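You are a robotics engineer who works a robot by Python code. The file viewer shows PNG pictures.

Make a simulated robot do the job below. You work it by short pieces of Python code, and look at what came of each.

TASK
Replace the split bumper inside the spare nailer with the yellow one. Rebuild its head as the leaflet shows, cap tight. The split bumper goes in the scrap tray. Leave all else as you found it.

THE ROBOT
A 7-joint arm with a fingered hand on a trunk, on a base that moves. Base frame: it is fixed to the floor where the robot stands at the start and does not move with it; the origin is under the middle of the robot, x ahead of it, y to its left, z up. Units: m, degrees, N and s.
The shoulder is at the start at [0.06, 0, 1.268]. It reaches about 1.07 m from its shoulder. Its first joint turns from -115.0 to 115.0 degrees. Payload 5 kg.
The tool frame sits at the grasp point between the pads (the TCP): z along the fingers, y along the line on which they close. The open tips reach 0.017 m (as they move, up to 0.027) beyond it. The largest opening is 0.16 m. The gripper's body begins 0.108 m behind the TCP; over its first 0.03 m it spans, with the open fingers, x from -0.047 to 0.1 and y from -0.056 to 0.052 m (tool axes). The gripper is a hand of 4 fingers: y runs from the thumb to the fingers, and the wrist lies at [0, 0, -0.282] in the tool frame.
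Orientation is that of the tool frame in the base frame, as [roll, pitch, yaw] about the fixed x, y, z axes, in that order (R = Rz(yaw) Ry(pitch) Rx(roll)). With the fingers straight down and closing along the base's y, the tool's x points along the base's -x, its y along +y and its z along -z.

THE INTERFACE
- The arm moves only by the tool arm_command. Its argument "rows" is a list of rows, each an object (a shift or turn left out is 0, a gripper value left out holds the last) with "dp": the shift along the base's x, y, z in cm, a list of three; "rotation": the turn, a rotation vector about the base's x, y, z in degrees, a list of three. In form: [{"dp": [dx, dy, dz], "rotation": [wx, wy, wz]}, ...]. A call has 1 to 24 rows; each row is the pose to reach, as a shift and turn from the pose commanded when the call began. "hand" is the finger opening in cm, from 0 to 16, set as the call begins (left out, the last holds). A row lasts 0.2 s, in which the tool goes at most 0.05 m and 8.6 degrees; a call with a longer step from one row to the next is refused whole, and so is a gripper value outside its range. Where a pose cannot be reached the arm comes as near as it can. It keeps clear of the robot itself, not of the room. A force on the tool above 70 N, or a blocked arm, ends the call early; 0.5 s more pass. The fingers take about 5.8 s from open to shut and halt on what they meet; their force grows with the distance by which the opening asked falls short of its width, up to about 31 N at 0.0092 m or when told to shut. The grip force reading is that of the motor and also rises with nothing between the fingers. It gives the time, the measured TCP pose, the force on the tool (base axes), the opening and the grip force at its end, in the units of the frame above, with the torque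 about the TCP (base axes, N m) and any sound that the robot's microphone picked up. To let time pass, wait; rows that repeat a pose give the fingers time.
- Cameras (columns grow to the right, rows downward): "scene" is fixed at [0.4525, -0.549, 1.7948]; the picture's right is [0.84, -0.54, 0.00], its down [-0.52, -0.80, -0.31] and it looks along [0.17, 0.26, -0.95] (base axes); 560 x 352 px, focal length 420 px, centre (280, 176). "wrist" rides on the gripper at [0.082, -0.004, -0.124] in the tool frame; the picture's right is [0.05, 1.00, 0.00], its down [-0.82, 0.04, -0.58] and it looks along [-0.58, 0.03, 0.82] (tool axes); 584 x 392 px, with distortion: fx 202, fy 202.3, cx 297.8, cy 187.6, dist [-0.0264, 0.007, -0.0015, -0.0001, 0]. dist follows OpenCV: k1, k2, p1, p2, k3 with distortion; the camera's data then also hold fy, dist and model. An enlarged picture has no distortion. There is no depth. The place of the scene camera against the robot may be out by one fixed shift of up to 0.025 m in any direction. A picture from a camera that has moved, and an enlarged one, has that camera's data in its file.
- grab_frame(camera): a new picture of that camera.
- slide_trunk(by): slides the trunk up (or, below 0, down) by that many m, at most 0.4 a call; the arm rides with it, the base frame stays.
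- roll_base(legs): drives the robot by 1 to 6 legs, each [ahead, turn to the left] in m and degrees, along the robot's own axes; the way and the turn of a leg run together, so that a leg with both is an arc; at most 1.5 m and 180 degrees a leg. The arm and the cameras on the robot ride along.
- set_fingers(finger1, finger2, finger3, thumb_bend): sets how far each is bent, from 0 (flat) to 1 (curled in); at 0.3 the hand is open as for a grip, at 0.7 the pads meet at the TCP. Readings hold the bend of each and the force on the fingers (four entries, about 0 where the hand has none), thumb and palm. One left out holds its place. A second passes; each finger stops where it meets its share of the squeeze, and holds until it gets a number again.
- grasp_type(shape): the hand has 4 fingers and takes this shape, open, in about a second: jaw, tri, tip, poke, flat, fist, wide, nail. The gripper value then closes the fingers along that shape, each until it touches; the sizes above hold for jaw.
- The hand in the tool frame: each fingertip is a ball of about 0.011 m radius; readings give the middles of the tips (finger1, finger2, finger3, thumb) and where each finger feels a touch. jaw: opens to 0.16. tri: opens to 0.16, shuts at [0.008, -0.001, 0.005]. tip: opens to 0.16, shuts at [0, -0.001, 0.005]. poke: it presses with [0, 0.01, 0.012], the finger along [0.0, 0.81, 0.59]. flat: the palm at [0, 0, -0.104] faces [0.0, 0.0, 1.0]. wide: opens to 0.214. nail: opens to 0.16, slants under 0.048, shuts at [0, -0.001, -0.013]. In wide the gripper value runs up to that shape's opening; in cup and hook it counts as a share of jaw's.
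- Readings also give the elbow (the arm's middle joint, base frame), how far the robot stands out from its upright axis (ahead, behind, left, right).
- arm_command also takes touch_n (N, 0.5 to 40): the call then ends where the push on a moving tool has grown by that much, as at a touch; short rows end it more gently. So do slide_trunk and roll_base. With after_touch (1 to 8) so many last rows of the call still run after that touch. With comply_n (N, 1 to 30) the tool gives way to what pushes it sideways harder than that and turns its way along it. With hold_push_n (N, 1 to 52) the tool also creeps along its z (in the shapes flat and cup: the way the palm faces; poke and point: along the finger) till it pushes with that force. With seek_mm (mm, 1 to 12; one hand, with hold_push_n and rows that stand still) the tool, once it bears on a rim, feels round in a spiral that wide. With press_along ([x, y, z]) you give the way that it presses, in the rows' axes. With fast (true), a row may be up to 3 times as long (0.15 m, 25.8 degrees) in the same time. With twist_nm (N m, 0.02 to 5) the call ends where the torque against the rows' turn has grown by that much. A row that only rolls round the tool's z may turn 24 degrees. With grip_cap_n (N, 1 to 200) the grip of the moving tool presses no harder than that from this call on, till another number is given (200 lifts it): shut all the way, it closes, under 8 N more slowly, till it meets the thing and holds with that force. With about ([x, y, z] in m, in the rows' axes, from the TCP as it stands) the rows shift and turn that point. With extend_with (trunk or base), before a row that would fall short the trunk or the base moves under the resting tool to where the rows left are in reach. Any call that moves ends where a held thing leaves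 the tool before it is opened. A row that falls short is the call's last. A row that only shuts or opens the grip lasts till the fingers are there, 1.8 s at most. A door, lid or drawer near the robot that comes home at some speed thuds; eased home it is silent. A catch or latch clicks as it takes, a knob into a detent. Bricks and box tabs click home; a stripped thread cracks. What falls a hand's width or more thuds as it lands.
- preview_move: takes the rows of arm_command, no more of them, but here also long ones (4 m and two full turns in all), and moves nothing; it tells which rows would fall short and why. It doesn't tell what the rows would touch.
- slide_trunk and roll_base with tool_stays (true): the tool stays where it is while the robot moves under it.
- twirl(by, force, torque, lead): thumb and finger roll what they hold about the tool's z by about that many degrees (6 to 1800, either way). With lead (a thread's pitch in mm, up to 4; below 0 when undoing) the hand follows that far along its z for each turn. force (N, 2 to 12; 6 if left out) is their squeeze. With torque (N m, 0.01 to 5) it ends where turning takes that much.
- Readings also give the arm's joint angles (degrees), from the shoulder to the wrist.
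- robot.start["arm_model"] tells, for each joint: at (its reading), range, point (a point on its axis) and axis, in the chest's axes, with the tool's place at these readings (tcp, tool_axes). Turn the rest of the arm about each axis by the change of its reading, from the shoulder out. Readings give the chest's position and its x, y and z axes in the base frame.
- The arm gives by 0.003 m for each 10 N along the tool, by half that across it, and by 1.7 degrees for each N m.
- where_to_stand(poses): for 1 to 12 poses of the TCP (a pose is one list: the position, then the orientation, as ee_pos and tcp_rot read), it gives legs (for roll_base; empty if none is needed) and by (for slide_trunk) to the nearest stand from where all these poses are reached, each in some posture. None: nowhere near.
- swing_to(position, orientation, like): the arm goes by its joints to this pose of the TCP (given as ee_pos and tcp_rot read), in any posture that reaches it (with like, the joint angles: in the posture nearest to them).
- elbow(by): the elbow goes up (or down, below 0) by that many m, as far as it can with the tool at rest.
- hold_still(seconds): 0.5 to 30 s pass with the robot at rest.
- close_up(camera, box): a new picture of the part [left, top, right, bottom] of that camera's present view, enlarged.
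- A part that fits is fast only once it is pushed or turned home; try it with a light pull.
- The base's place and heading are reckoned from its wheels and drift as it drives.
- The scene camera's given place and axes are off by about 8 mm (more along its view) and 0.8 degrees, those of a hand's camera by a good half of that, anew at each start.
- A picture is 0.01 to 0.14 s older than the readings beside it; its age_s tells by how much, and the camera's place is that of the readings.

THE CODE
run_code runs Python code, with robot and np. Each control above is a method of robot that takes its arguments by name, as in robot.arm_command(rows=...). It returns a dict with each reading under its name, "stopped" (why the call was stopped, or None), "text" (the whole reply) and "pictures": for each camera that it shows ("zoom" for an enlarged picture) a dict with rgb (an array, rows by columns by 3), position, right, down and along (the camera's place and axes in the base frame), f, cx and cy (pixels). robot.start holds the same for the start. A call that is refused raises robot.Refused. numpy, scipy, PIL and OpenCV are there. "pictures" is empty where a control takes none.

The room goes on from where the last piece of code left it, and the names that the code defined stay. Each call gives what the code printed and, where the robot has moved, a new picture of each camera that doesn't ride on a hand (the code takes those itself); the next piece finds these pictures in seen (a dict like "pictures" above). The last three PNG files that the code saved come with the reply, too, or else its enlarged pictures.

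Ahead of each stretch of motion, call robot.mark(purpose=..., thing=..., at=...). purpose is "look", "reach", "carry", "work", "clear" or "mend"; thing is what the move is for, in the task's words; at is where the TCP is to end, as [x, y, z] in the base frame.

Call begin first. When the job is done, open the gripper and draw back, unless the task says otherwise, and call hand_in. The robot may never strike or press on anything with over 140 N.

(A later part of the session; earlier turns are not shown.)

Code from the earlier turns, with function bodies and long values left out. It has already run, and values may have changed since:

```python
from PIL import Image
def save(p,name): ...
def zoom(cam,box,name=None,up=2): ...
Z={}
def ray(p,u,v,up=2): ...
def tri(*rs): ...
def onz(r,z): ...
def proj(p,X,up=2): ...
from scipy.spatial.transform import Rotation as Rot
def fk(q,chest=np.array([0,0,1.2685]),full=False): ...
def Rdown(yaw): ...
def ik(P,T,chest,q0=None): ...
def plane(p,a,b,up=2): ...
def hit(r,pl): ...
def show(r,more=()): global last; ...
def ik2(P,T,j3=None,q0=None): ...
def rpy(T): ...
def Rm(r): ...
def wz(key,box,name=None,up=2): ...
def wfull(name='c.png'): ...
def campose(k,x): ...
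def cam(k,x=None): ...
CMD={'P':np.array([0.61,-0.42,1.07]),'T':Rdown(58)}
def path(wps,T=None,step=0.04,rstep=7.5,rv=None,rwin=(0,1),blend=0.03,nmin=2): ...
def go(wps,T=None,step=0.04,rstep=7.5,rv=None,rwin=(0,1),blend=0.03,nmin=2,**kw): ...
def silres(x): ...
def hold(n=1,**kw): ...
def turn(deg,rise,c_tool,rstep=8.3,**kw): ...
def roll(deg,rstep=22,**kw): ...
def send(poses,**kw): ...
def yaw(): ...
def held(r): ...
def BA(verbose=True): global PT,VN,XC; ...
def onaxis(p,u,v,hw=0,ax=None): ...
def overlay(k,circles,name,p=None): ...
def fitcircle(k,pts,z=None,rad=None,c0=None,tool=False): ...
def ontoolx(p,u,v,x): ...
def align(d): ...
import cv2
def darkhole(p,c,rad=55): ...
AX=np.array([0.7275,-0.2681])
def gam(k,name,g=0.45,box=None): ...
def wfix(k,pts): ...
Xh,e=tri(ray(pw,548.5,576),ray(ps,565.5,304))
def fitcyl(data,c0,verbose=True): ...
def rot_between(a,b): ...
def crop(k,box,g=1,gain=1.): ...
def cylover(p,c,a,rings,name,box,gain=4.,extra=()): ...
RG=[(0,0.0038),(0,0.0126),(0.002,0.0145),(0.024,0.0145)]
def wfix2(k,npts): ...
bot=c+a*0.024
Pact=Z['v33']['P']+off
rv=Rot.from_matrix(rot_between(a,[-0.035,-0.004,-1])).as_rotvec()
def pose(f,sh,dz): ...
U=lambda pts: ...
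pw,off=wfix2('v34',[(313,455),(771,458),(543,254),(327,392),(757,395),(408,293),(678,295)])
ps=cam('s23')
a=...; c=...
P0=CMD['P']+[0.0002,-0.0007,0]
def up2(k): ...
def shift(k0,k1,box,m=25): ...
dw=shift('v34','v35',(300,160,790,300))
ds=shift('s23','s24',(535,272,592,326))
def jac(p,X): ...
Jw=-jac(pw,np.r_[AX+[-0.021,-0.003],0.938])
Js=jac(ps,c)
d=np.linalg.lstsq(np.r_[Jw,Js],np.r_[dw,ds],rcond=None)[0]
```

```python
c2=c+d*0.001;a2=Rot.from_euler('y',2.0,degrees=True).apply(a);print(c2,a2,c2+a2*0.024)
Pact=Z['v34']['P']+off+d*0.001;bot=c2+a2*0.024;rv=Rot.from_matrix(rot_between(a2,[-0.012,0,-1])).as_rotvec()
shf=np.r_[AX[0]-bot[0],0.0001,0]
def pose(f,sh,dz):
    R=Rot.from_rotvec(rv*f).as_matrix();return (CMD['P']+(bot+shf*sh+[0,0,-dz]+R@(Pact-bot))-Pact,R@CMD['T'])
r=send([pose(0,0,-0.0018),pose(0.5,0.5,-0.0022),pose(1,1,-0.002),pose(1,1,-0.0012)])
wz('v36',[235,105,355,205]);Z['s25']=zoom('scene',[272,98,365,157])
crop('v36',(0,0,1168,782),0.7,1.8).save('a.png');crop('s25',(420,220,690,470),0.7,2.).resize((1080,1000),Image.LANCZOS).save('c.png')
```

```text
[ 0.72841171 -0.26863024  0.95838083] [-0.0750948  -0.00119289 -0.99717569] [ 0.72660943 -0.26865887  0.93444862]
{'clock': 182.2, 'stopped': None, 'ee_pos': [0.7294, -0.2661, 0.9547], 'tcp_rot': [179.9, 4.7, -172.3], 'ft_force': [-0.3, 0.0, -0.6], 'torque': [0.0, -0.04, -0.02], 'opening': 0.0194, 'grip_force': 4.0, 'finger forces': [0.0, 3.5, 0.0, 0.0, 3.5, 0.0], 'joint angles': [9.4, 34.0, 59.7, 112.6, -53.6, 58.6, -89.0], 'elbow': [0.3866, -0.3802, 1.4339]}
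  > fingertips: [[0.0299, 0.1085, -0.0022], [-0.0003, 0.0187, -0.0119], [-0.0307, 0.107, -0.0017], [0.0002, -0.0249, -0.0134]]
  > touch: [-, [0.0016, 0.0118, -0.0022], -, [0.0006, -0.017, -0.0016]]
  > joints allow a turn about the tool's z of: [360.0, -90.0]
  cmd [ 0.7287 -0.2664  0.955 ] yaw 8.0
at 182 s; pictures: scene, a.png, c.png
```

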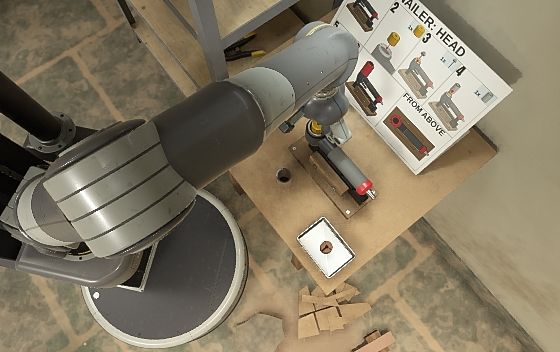

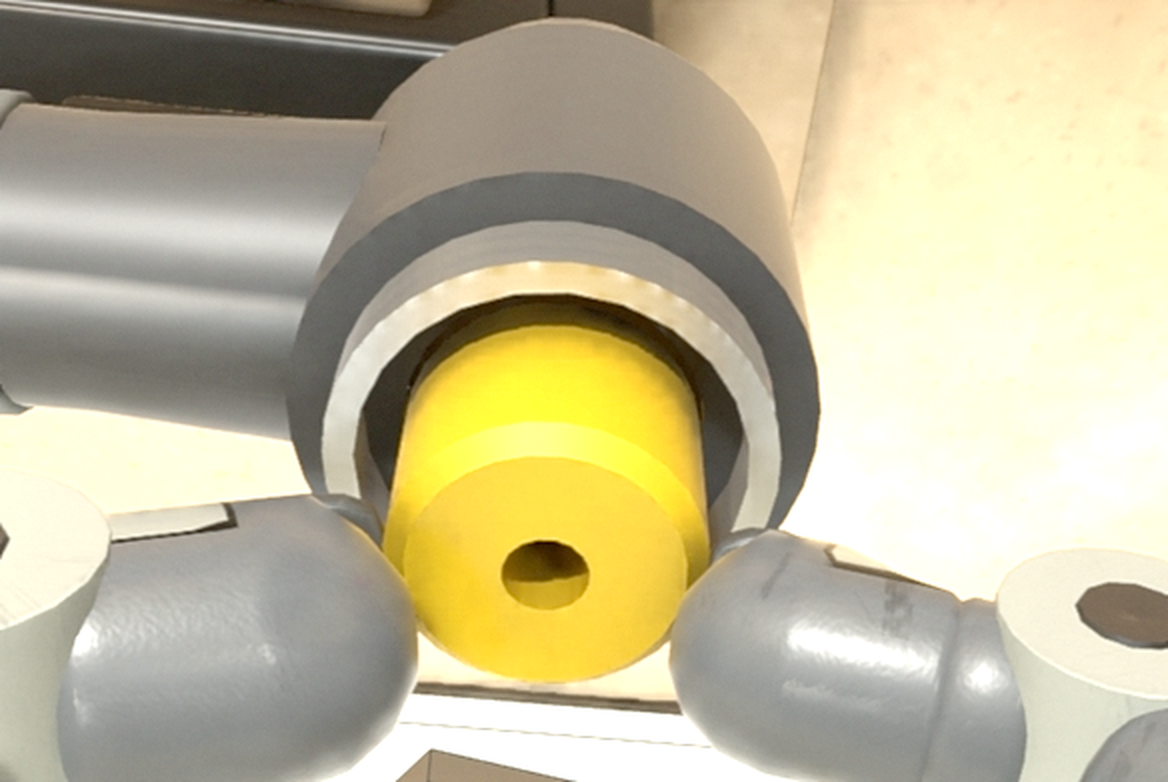

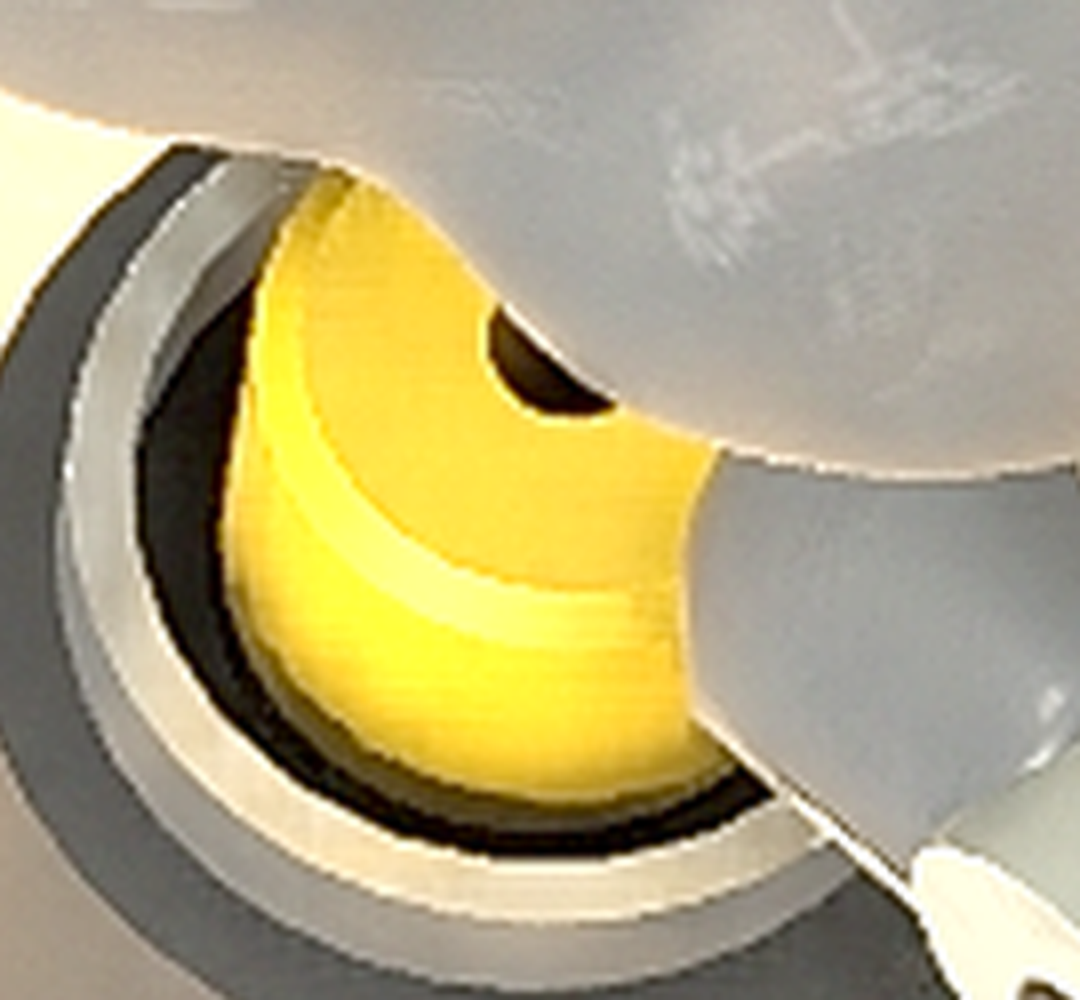

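```python
pw,off=wfix2('v36',[(321,448),(780,451),(551,260),(335,388),(766,392),(416,297),(686,299)]);ps=cam('s25')
c,a=fitcyl([(pw,0,0,[(545,574.5)]),(ps,0,0.0038,U([(486,335),(510,390),(578,416)])),(pw,0,0.0127,[(550,456),(403,570),(687,574),(545,682)]),(pw,0.002,0.0146,[(552,422),(383,555),(710,560)]),
 (pw,0.024,0.0146,[(555,302)]),(ps,0.024,0.0144,U([(220,550),(250,660),(345,768),(545,833),(680,805),(740,766)])),(ps,0.002,0.0144,U([(580,650),(335,535)]))],Xh)
print('bottom',c+a*0.024,'AX',AX)
cylover(pw,c,a,RG,'a.png',(310,250,800,700),extra=[([*AX,0.934],0.015)]);cylover(ps,c,a,RG,'b.png',(420,220,690,470),2.5)
```

```text
off [-0.0013  0.0003  0.0006] rms 0.00011
ref [ 0.7277 -0.2681  0.9583] axis [ 0.013  0.013 -1.   ] rms mm 0.16
bottom [ 0.72797318 -0.26779787  0.93435228] AX [ 0.7275 -0.2681]
at 182 s; pictures: a.png, b.png
```

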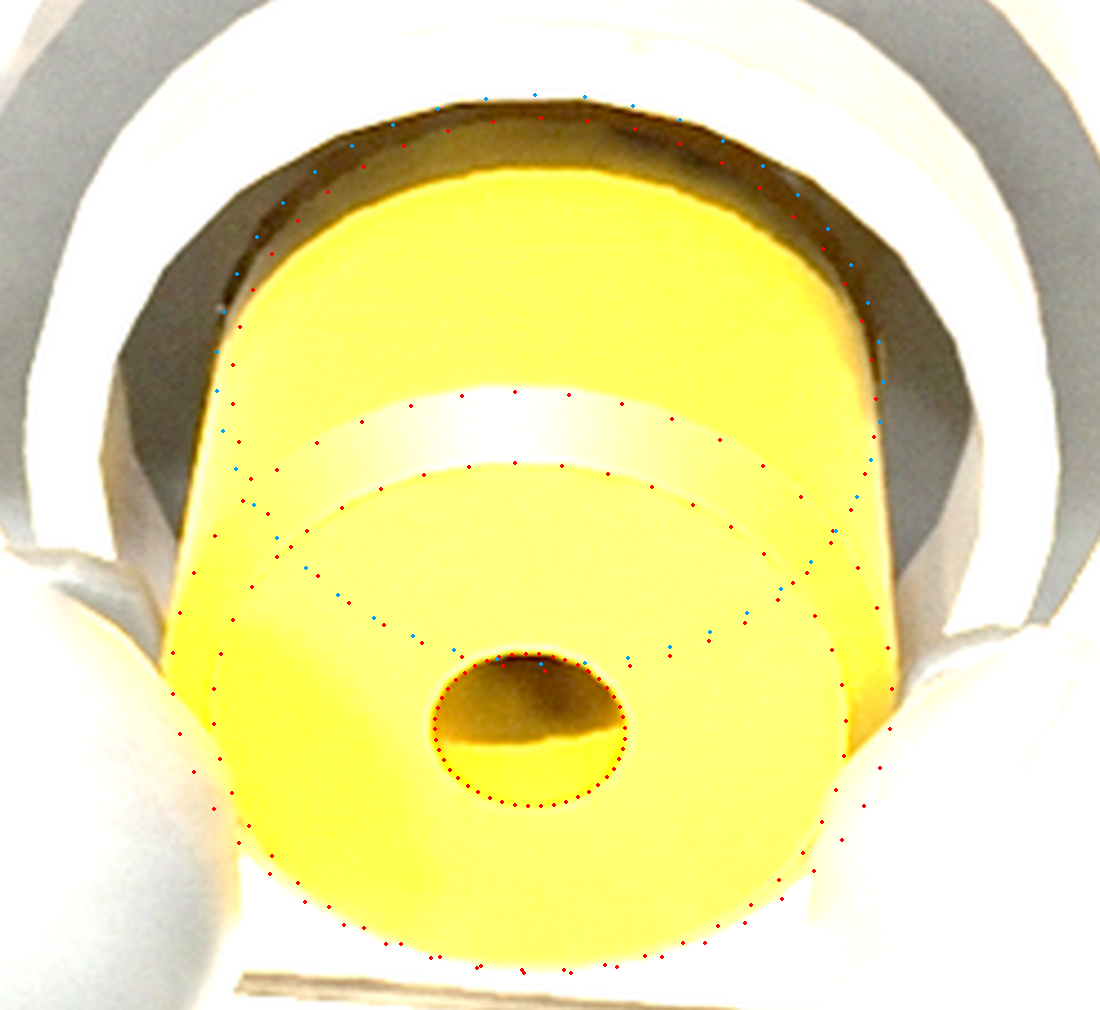

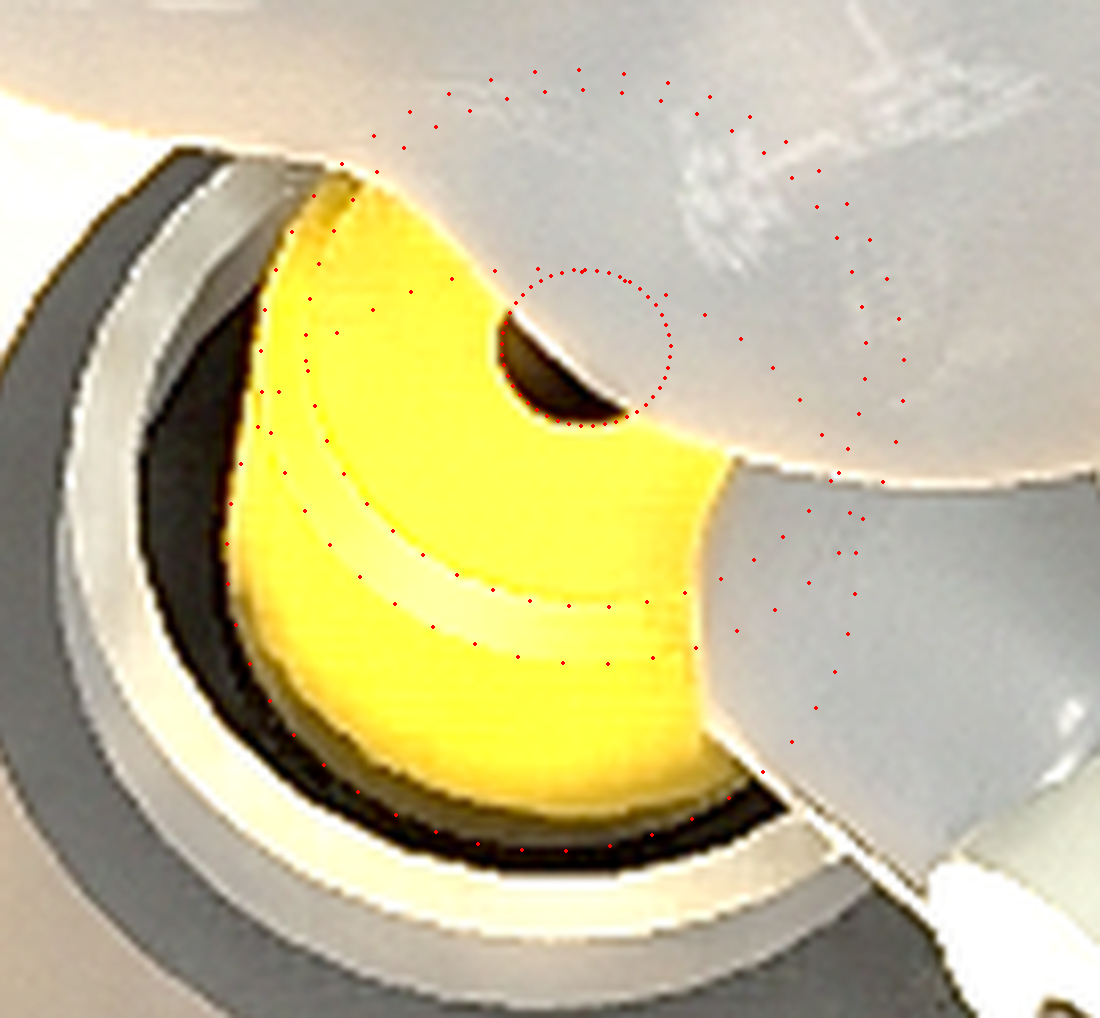

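```python
P0=CMD['P']+[-0.0004,0,0]
robot.mark(purpose='carry',thing='yellow bumper',at=[0.729,-0.266,0.951])
r=send([(P0+[0,0,-dz],CMD['T']) for dz in (-0.0002,0.0004,0.0012,0.002,0.003,0.004,0.005,0.006,0.007)],touch_n=2.5)
wz('v37',[235,105,355,205]);Z['s26']=zoom('scene',[272,98,365,157])
crop('v37',(0,0,1168,782),0.7,1.8).save('a.png');crop('s26',(420,220,690,470),0.7,2.).resize((1080,1000),Image.LANCZOS).save('c.png')
```

```text
{'clock': 183.8, 'stopped': "stopped in row 6: the force on the tool changed by as much as was asked; the commanded pose now lies on the row's line, as far along as the tool got", 'ee_pos': [0.7295, -0.2669, 0.9558], 'tcp_rot': [-180.0, 4.7, -172.3], 'ft_force': [0.6, 0.7, -0.3], 'torque': [-0.02, 0.0, 0.0], 'opening': 0.0198, 'grip_force': 4.6, 'finger forces': [0.0, 4.4, 0.0, 0.0, 4.3, 0.1], 'joint angles': [9.4, 34.0, 59.6, 112.7, -53.6, 58.4, -89.0], 'elbow': [0.3879, -0.3838, 1.4363]}
  > fingertips: [[0.0304, 0.1057, 0.0006], [-0.0002, 0.0187, -0.0107], [-0.0297, 0.1055, 0.0001], [0.0, -0.025, -0.0139]]
  > touch: [-, [0.0032, 0.0126, -0.0021], -, [0.0021, -0.0164, -0.0032]]
  > joints allow a turn about the tool's z of: [360.0, -90.0]
  cmd [ 0.7283 -0.2664  0.9558] yaw 8.0
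at 184 s; pictures: scene, a.png, c.png
```

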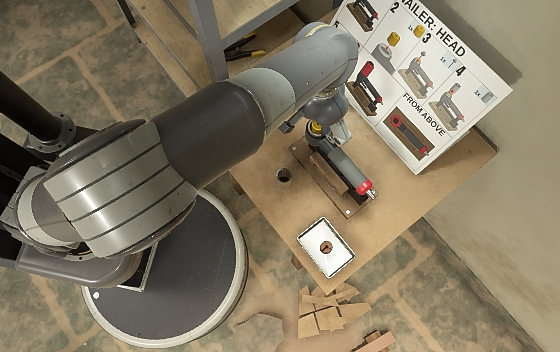

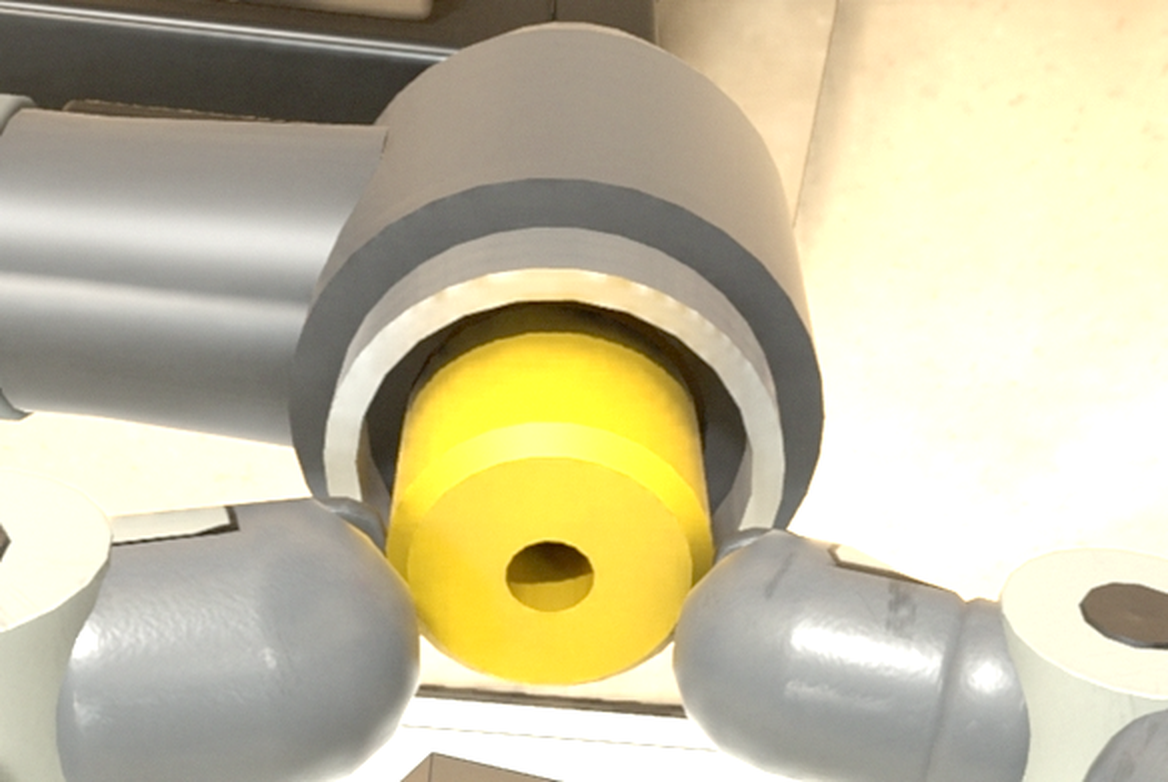

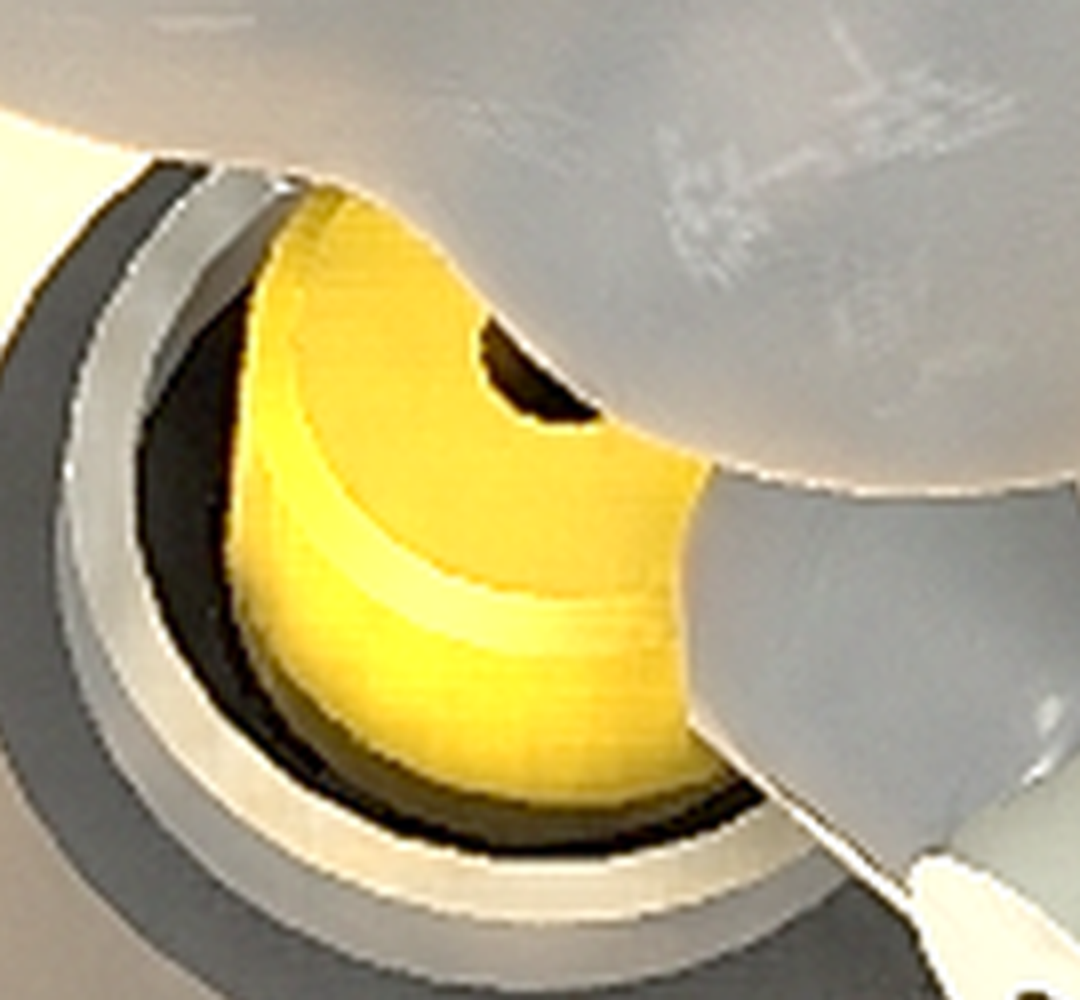

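```python
pw,off=wfix2('v37',[(323.5,455),(784,457),(554,266.5),(337,395),(770,399),(419,303.5),(689,305.5)]);ps=cam('s26')
c,a=fitcyl([(pw,0,0,[(549.5,576)]),(ps,0,0.0038,U([(477,345),(501,399),(570,425)])),(pw,0,0.0127,[(553,457),(407,572),(692,575),(549,684)]),(pw,0.002,0.0146,[(555,422),(386,556),(714,561)]),
 (pw,0.024,0.0146,[(555,304)]),(ps,0.024,0.0144,U([(226,555),(256,665),(350,773),(550,843),(690,812),(745,772)])),(ps,0.002,0.0144,U([(575,658),(328,542)]))],Xh)
print('bottom',c+a*0.024,'AX',AX)
cylover(pw,c,a,RG,'a.png',(310,250,800,700),6.,extra=[([*AX,0.934],0.015)])
wz('t',[272,132,318,162]);crop('t',(0,0,1168,782),0.7,5.).save('b.png')
Z['t2']=zoom('scene',[300,225,355,270],'c.png')
```

```text
off [-0.0013  0.0001 -0.0004] rms 0.0001
ref [ 0.7274 -0.2681  0.9577] axis [ 0.033 -0.004 -0.999] rms mm 0.19
bottom [ 0.72818078 -0.26815485  0.93374747] AX [ 0.7275 -0.2681]
at 184 s; pictures: a.png, b.png, c.png
```

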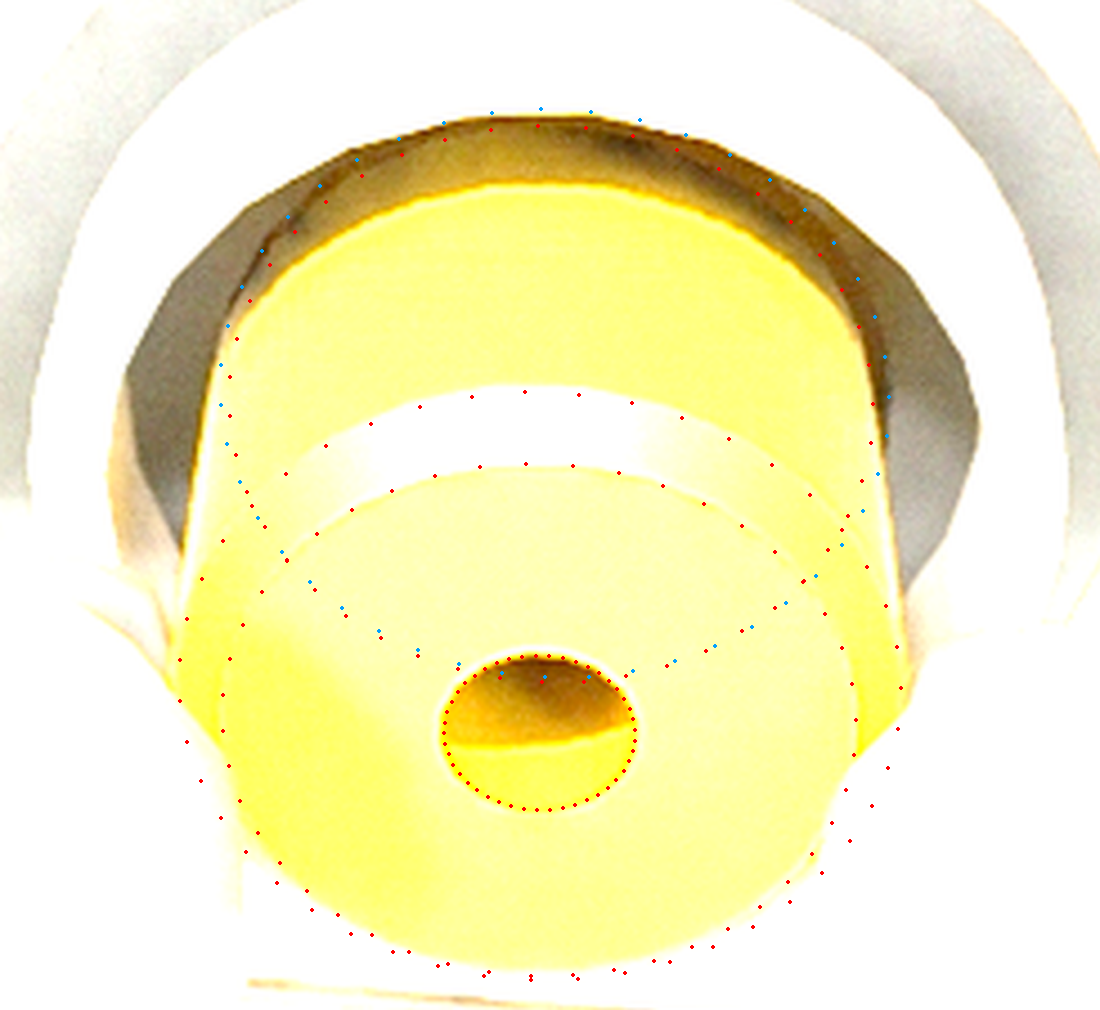

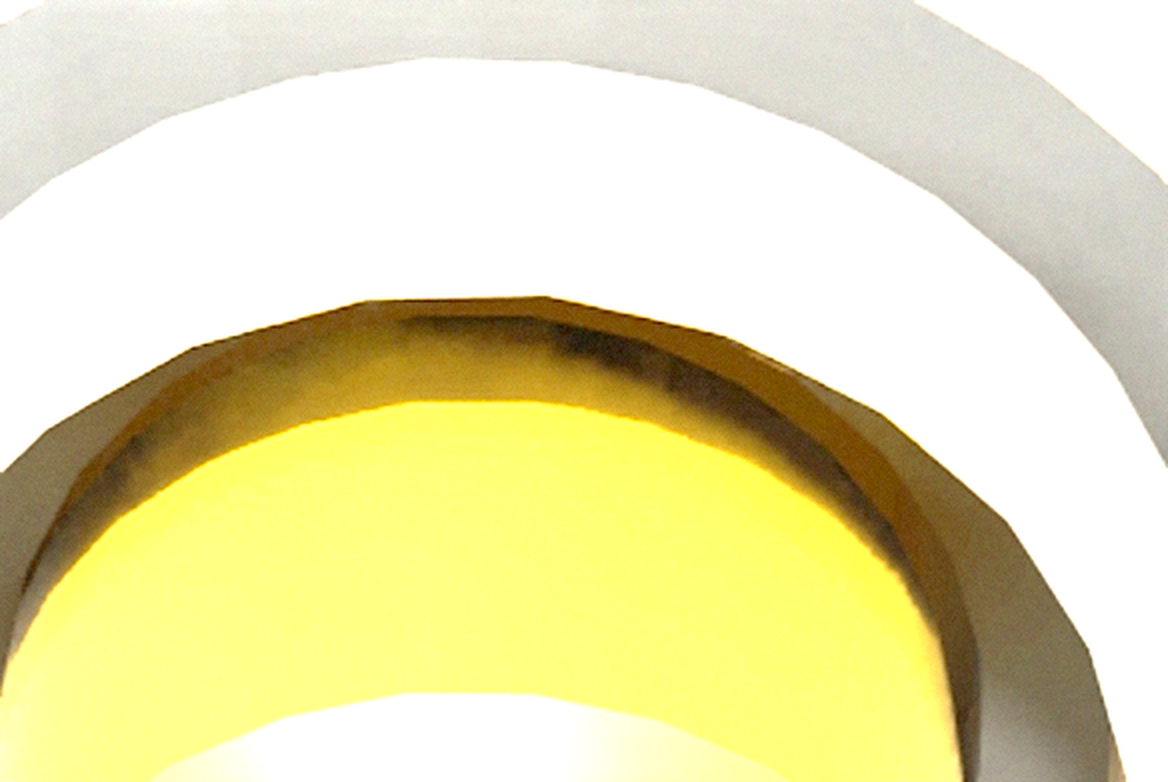

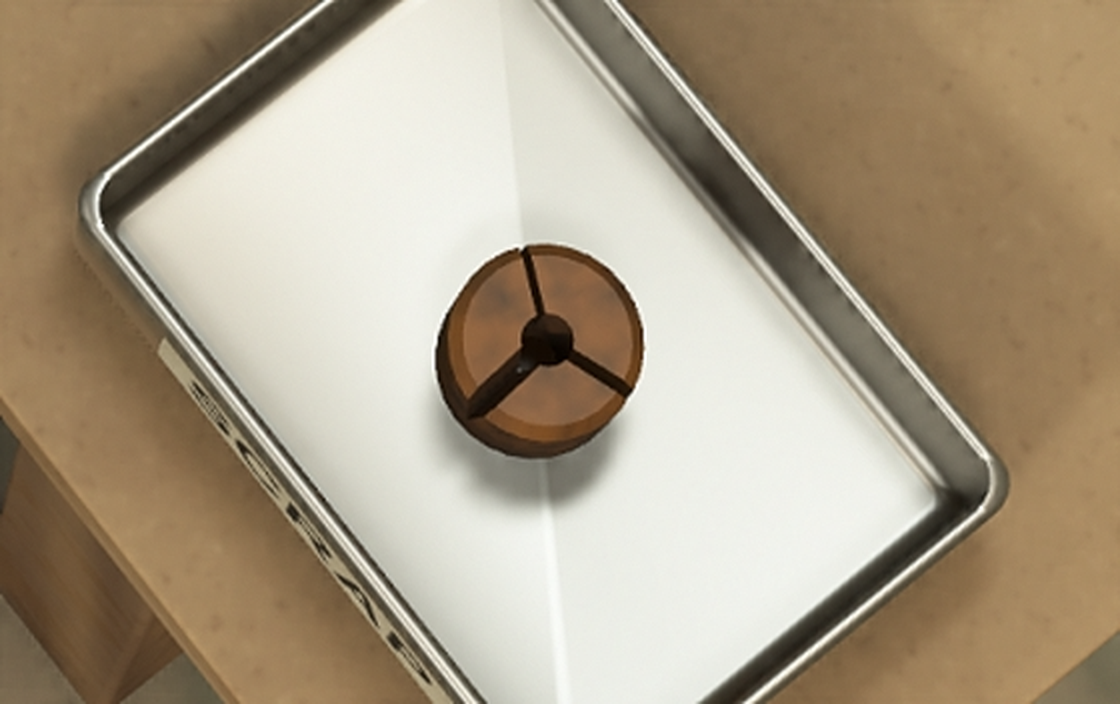

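```python
P0=CMD['P'].copy()
robot.mark(purpose='mend',thing='yellow bumper',at=[0.729,-0.266,0.951])
r=send([(P0+[0,0,0.0012],CMD['T']),(P0+[-0.0005,0.00005,0.0012],CMD['T']),(P0+[-0.0005,0.00005,0.0008],CMD['T'])])
wz('v38',[235,105,355,205]);Z['s27']=zoom('scene',[272,98,365,157])
def moved(k0,k1,s0,s1,sbox):
    dw=shift(k0,k1,(300,170,790,305));dh=shift(k0,k1,(490,525,610,625));ds=shift(s0,s1,sbox)
    Jw=-jac(pw,np.r_[AX+[-0.021,-0.003],0.938]);Js=jac(ps,c)
    d=np.linalg.lstsq(np.r_[Jw,Js],np.r_[dw-dh*0.88,ds],rcond=None)[0];print(dw,dh,ds,'moved mm',d.round(2));return d
d=moved('v37','v38','s26','s27',(520,315,575,385))
wz('t',[272,132,318,162]);crop('t',(0,0,1168,782),0.7,5.).save('b.png')
```

```text
{'clock': 184.5, 'stopped': None, 'ee_pos': [0.7292, -0.2653, 0.9563], 'tcp_rot': [179.9, 4.7, -172.3], 'ft_force': [0.1, -0.3, -0.1], 'torque': [-0.01, 0.02, 0.02], 'opening': 0.0201, 'grip_force': 3.7, 'finger forces': [0.0, 3.1, 0.1, 0.0, 3.1, 0.0], 'joint angles': [9.5, 33.9, 59.8, 112.7, -53.5, 58.5, -89.1], 'elbow': [0.3841, -0.3825, 1.4381]}
  > fingertips: [[0.0301, 0.1077, -0.003], [0.0007, 0.02, -0.0115], [-0.0303, 0.1079, -0.0021], [0.0, -0.025, -0.0139]]
  > touch: [-, [0.0026, 0.0133, -0.0031], -, [0.0018, -0.0152, -0.0027]]
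  > joints allow a turn about the tool's z of: [360.0, -90.0]
  cmd [ 0.7278 -0.2663  0.9566] yaw 8.0
[-3.04833745 -4.93814249] [-0.16155943  1.34406295] [-1.03297478 -3.89013803] moved mm [-0.2   0.27  1.46]
at 185 s; pictures: scene, b.png
```

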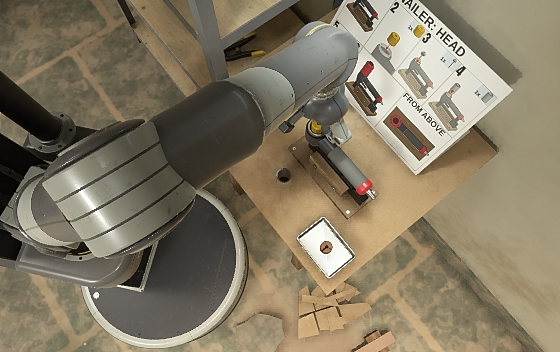

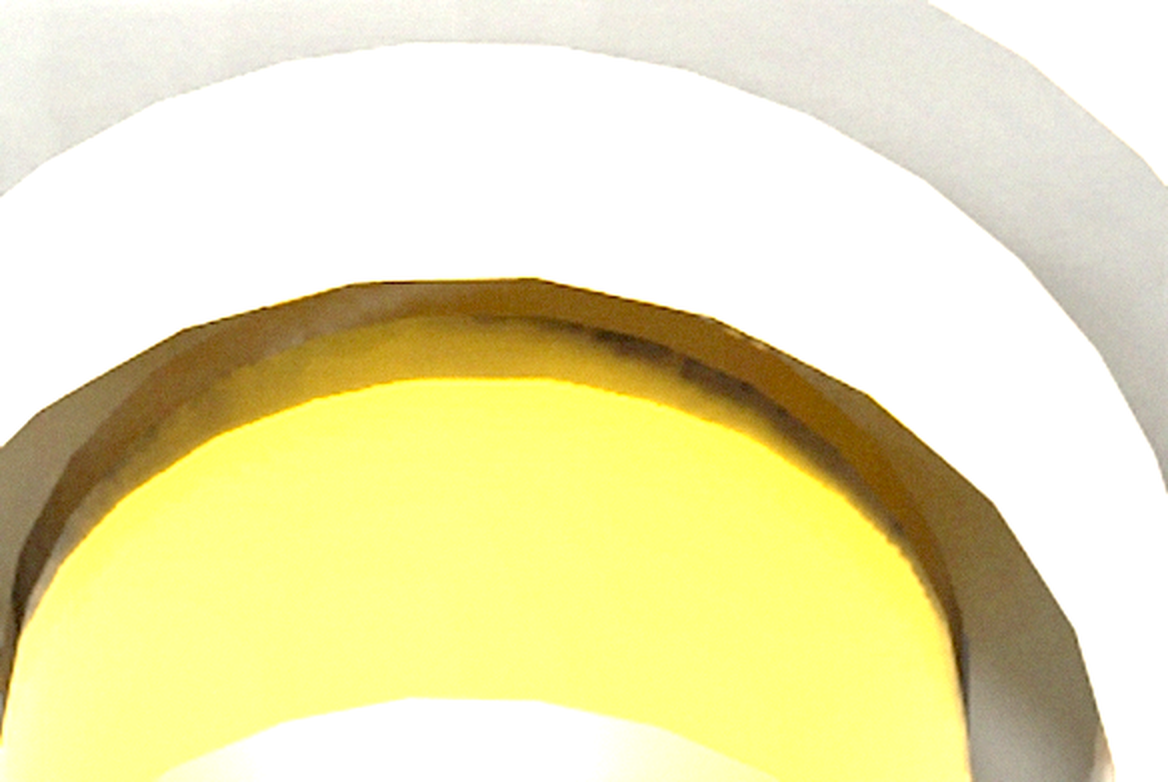

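```python
Z['g1']=Z['t'];pg=cam('g1')
rim=[(15,570),(75,447),(140,378),(200,327),(760,345),(830,392),(897,455),(948,550),(962,630)]
foot=[(440,316),(540,317),(680,355),(790,420),(870,490),(925,570),(300,345),(190,410),(90,495),(40,570)]
fr=fitcircle('g1',rim,z=0.934);print(fr)
for dz in (0.0005,0.001,0.0015):
    ff=fitcircle('g1',foot,z=0.934+dz);print(dz,ff['c']-fr['c'],ff['r'],ff['rms'])
```

```text
{'c': array([ 0.7287, -0.2676,  0.934 ]), 'r': 0.015, 'rms': 0.00012, 'rel': array([-0.0005, -0.0023, -0.0223])}
0.0005 [0.0013 0.0003 0.0005] 0.0148 0.0001
0.001 [0.001  0.0003 0.001 ] 0.0147 0.0001
0.0015 [0.0006 0.0002 0.0015] 0.0147 0.0001
at 185 s; pictures: none, as the robot has not moved
```

```python
P0=CMD['P']+[-0.0007,0,0]
robot.mark(purpose='carry',thing='yellow bumper',at=[0.729,-0.266,0.951])
r=send([(P0+[0,0,-dz],CMD['T']) for dz in (0,0.0003,0.001,0.0018,0.0026,0.0035,0.0045,0.0055,0.0065,0.0075,0.0085)],touch_n=2.5)
wz('v39',[235,105,355,205]);Z['s28']=zoom('scene',[272,98,365,157])
try:d=moved('v38','v39','s27','s28',(520,315,575,385))
except Exception as e:print(e)
wz('t',[272,132,318,162]);crop('t',(0,0,1168,782),0.7,5.).save('b.png');crop('v39',(0,0,1168,782),0.7,1.5).save('a.png')
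```

```text
{'clock': 186.2, 'stopped': "stopped in row 6: the force on the tool changed by as much as was asked; the commanded pose now lies on the row's line, as far along as the tool got", 'ee_pos': [0.7285, -0.2664, 0.9548], 'tcp_rot': [179.9, 4.7, -172.3], 'ft_force': [0.1, 0.4, 0.5], 'torque': [-0.02, 0.03, 0.02], 'opening': 0.0206, 'grip_force': 4.6, 'finger forces': [0.1, 4.0, 0.1, 0.0, 3.7, 0.1], 'joint angles': [9.4, 34.0, 59.7, 112.8, -53.5, 58.4, -89.0], 'elbow': [0.3841, -0.3825, 1.4381]}
  > fingertips: [[0.0297, 0.1052, -0.0008], [0.0007, 0.02, -0.0115], [-0.03, 0.1063, -0.0016], [0.0, -0.025, -0.0139]]
  > touch: [-, [0.0036, 0.0126, -0.0033], -, [0.0013, -0.0168, -0.0029]]
  > joints allow a turn about the tool's z of: [360.0, -90.0]
  cmd [ 0.7271 -0.2663  0.9548] yaw 8.0
[-3.81417489 10.61757681] [-1.89497551  1.39035863] [-3.2848554   3.22609447] moved mm [-0.58  0.07 -0.75]
at 186 s; pictures: scene, b.png, a.png
```

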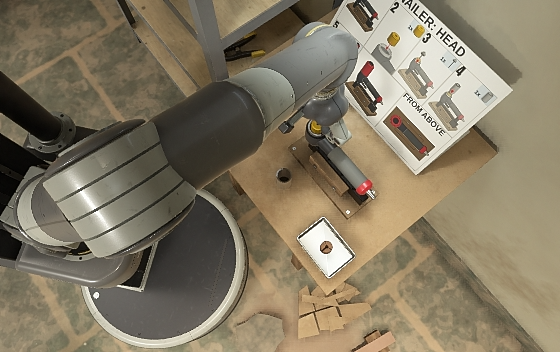

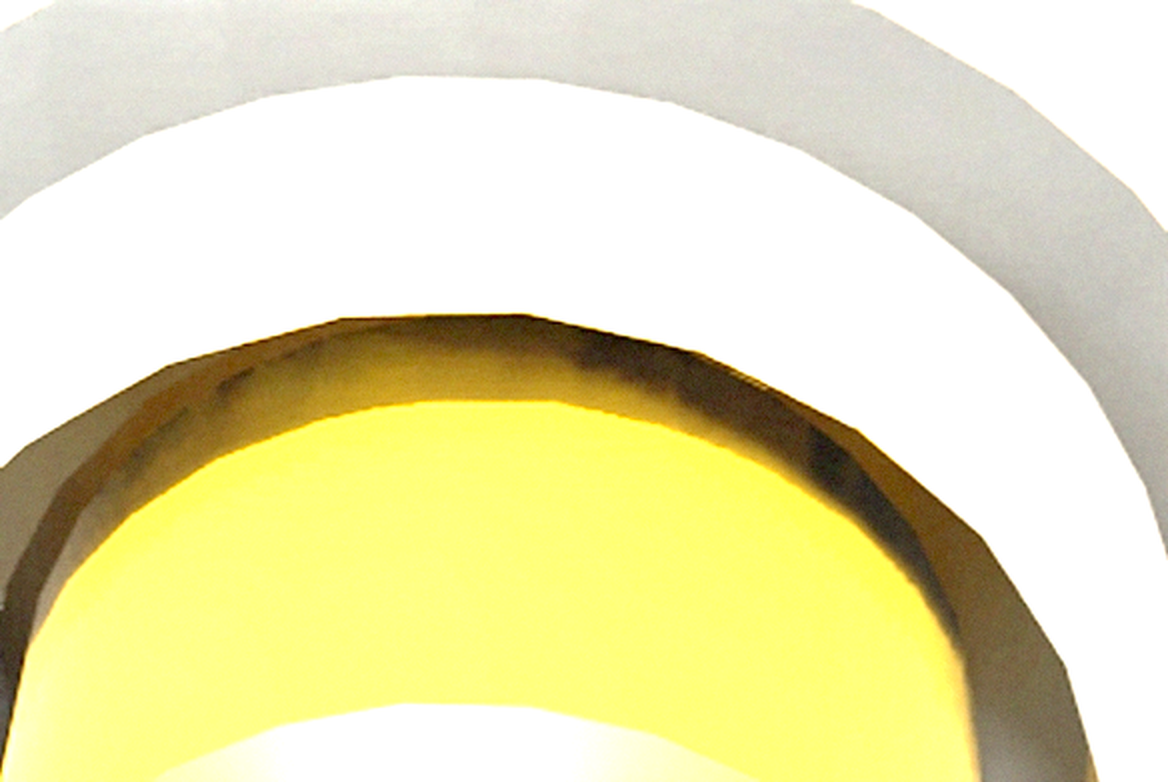

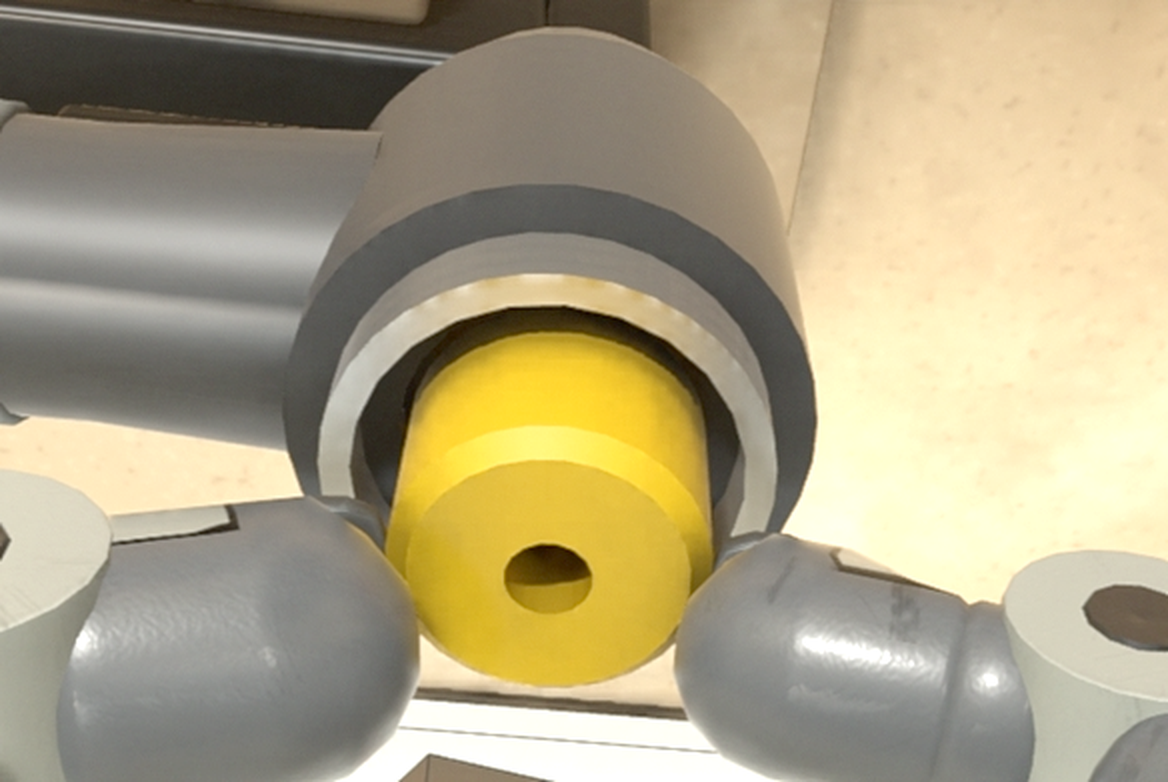

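```python
r=hold(1,hand=3.4)
wz('v40',[235,105,355,205]);Z['s29']=zoom('scene',[272,98,365,157])
wz('t',[268,132,322,168]);crop('t',(0,0,1168,782),0.7,5.).save('b.png');crop('v40',(0,0,1168,782),0.7,1.5).save('a.png');crop('s29',(420,220,690,470),0.7,2.).resize((1080,1000),Image.LANCZOS).save('c.png')
```

```text
{'clock': 187.7, 'stopped': None, 'ee_pos': [0.7282, -0.2655, 0.9543], 'tcp_rot': [179.9, 4.7, -172.3], 'ft_force': [0.2, 0.3, -0.2], 'torque': [0.0, 0.0, -0.03], 'opening': 0.0339, 'grip_force': 0.0, 'finger forces': [0.0, 0.0, 0.0, 0.1, 0.0, 0.0], 'joint angles': [9.5, 33.9, 59.7, 112.9, -53.5, 58.2, -88.8], 'elbow': [0.3841, -0.3825, 1.4381]}
  > mean force: [0.08, -0.09, 0.47]
  > fingertips: [[0.0303, 0.1238, -0.0142], [-0.0001, 0.0266, -0.0125], [-0.0295, 0.1245, -0.0137], [0.0002, -0.0297, -0.0139]]
  > joints allow a turn about the tool's z of: [360.0, -90.0]
  cmd [ 0.7271 -0.2663  0.9548] yaw 8.0
at 188 s; pictures: scene, b.png, a.png, c.png
```

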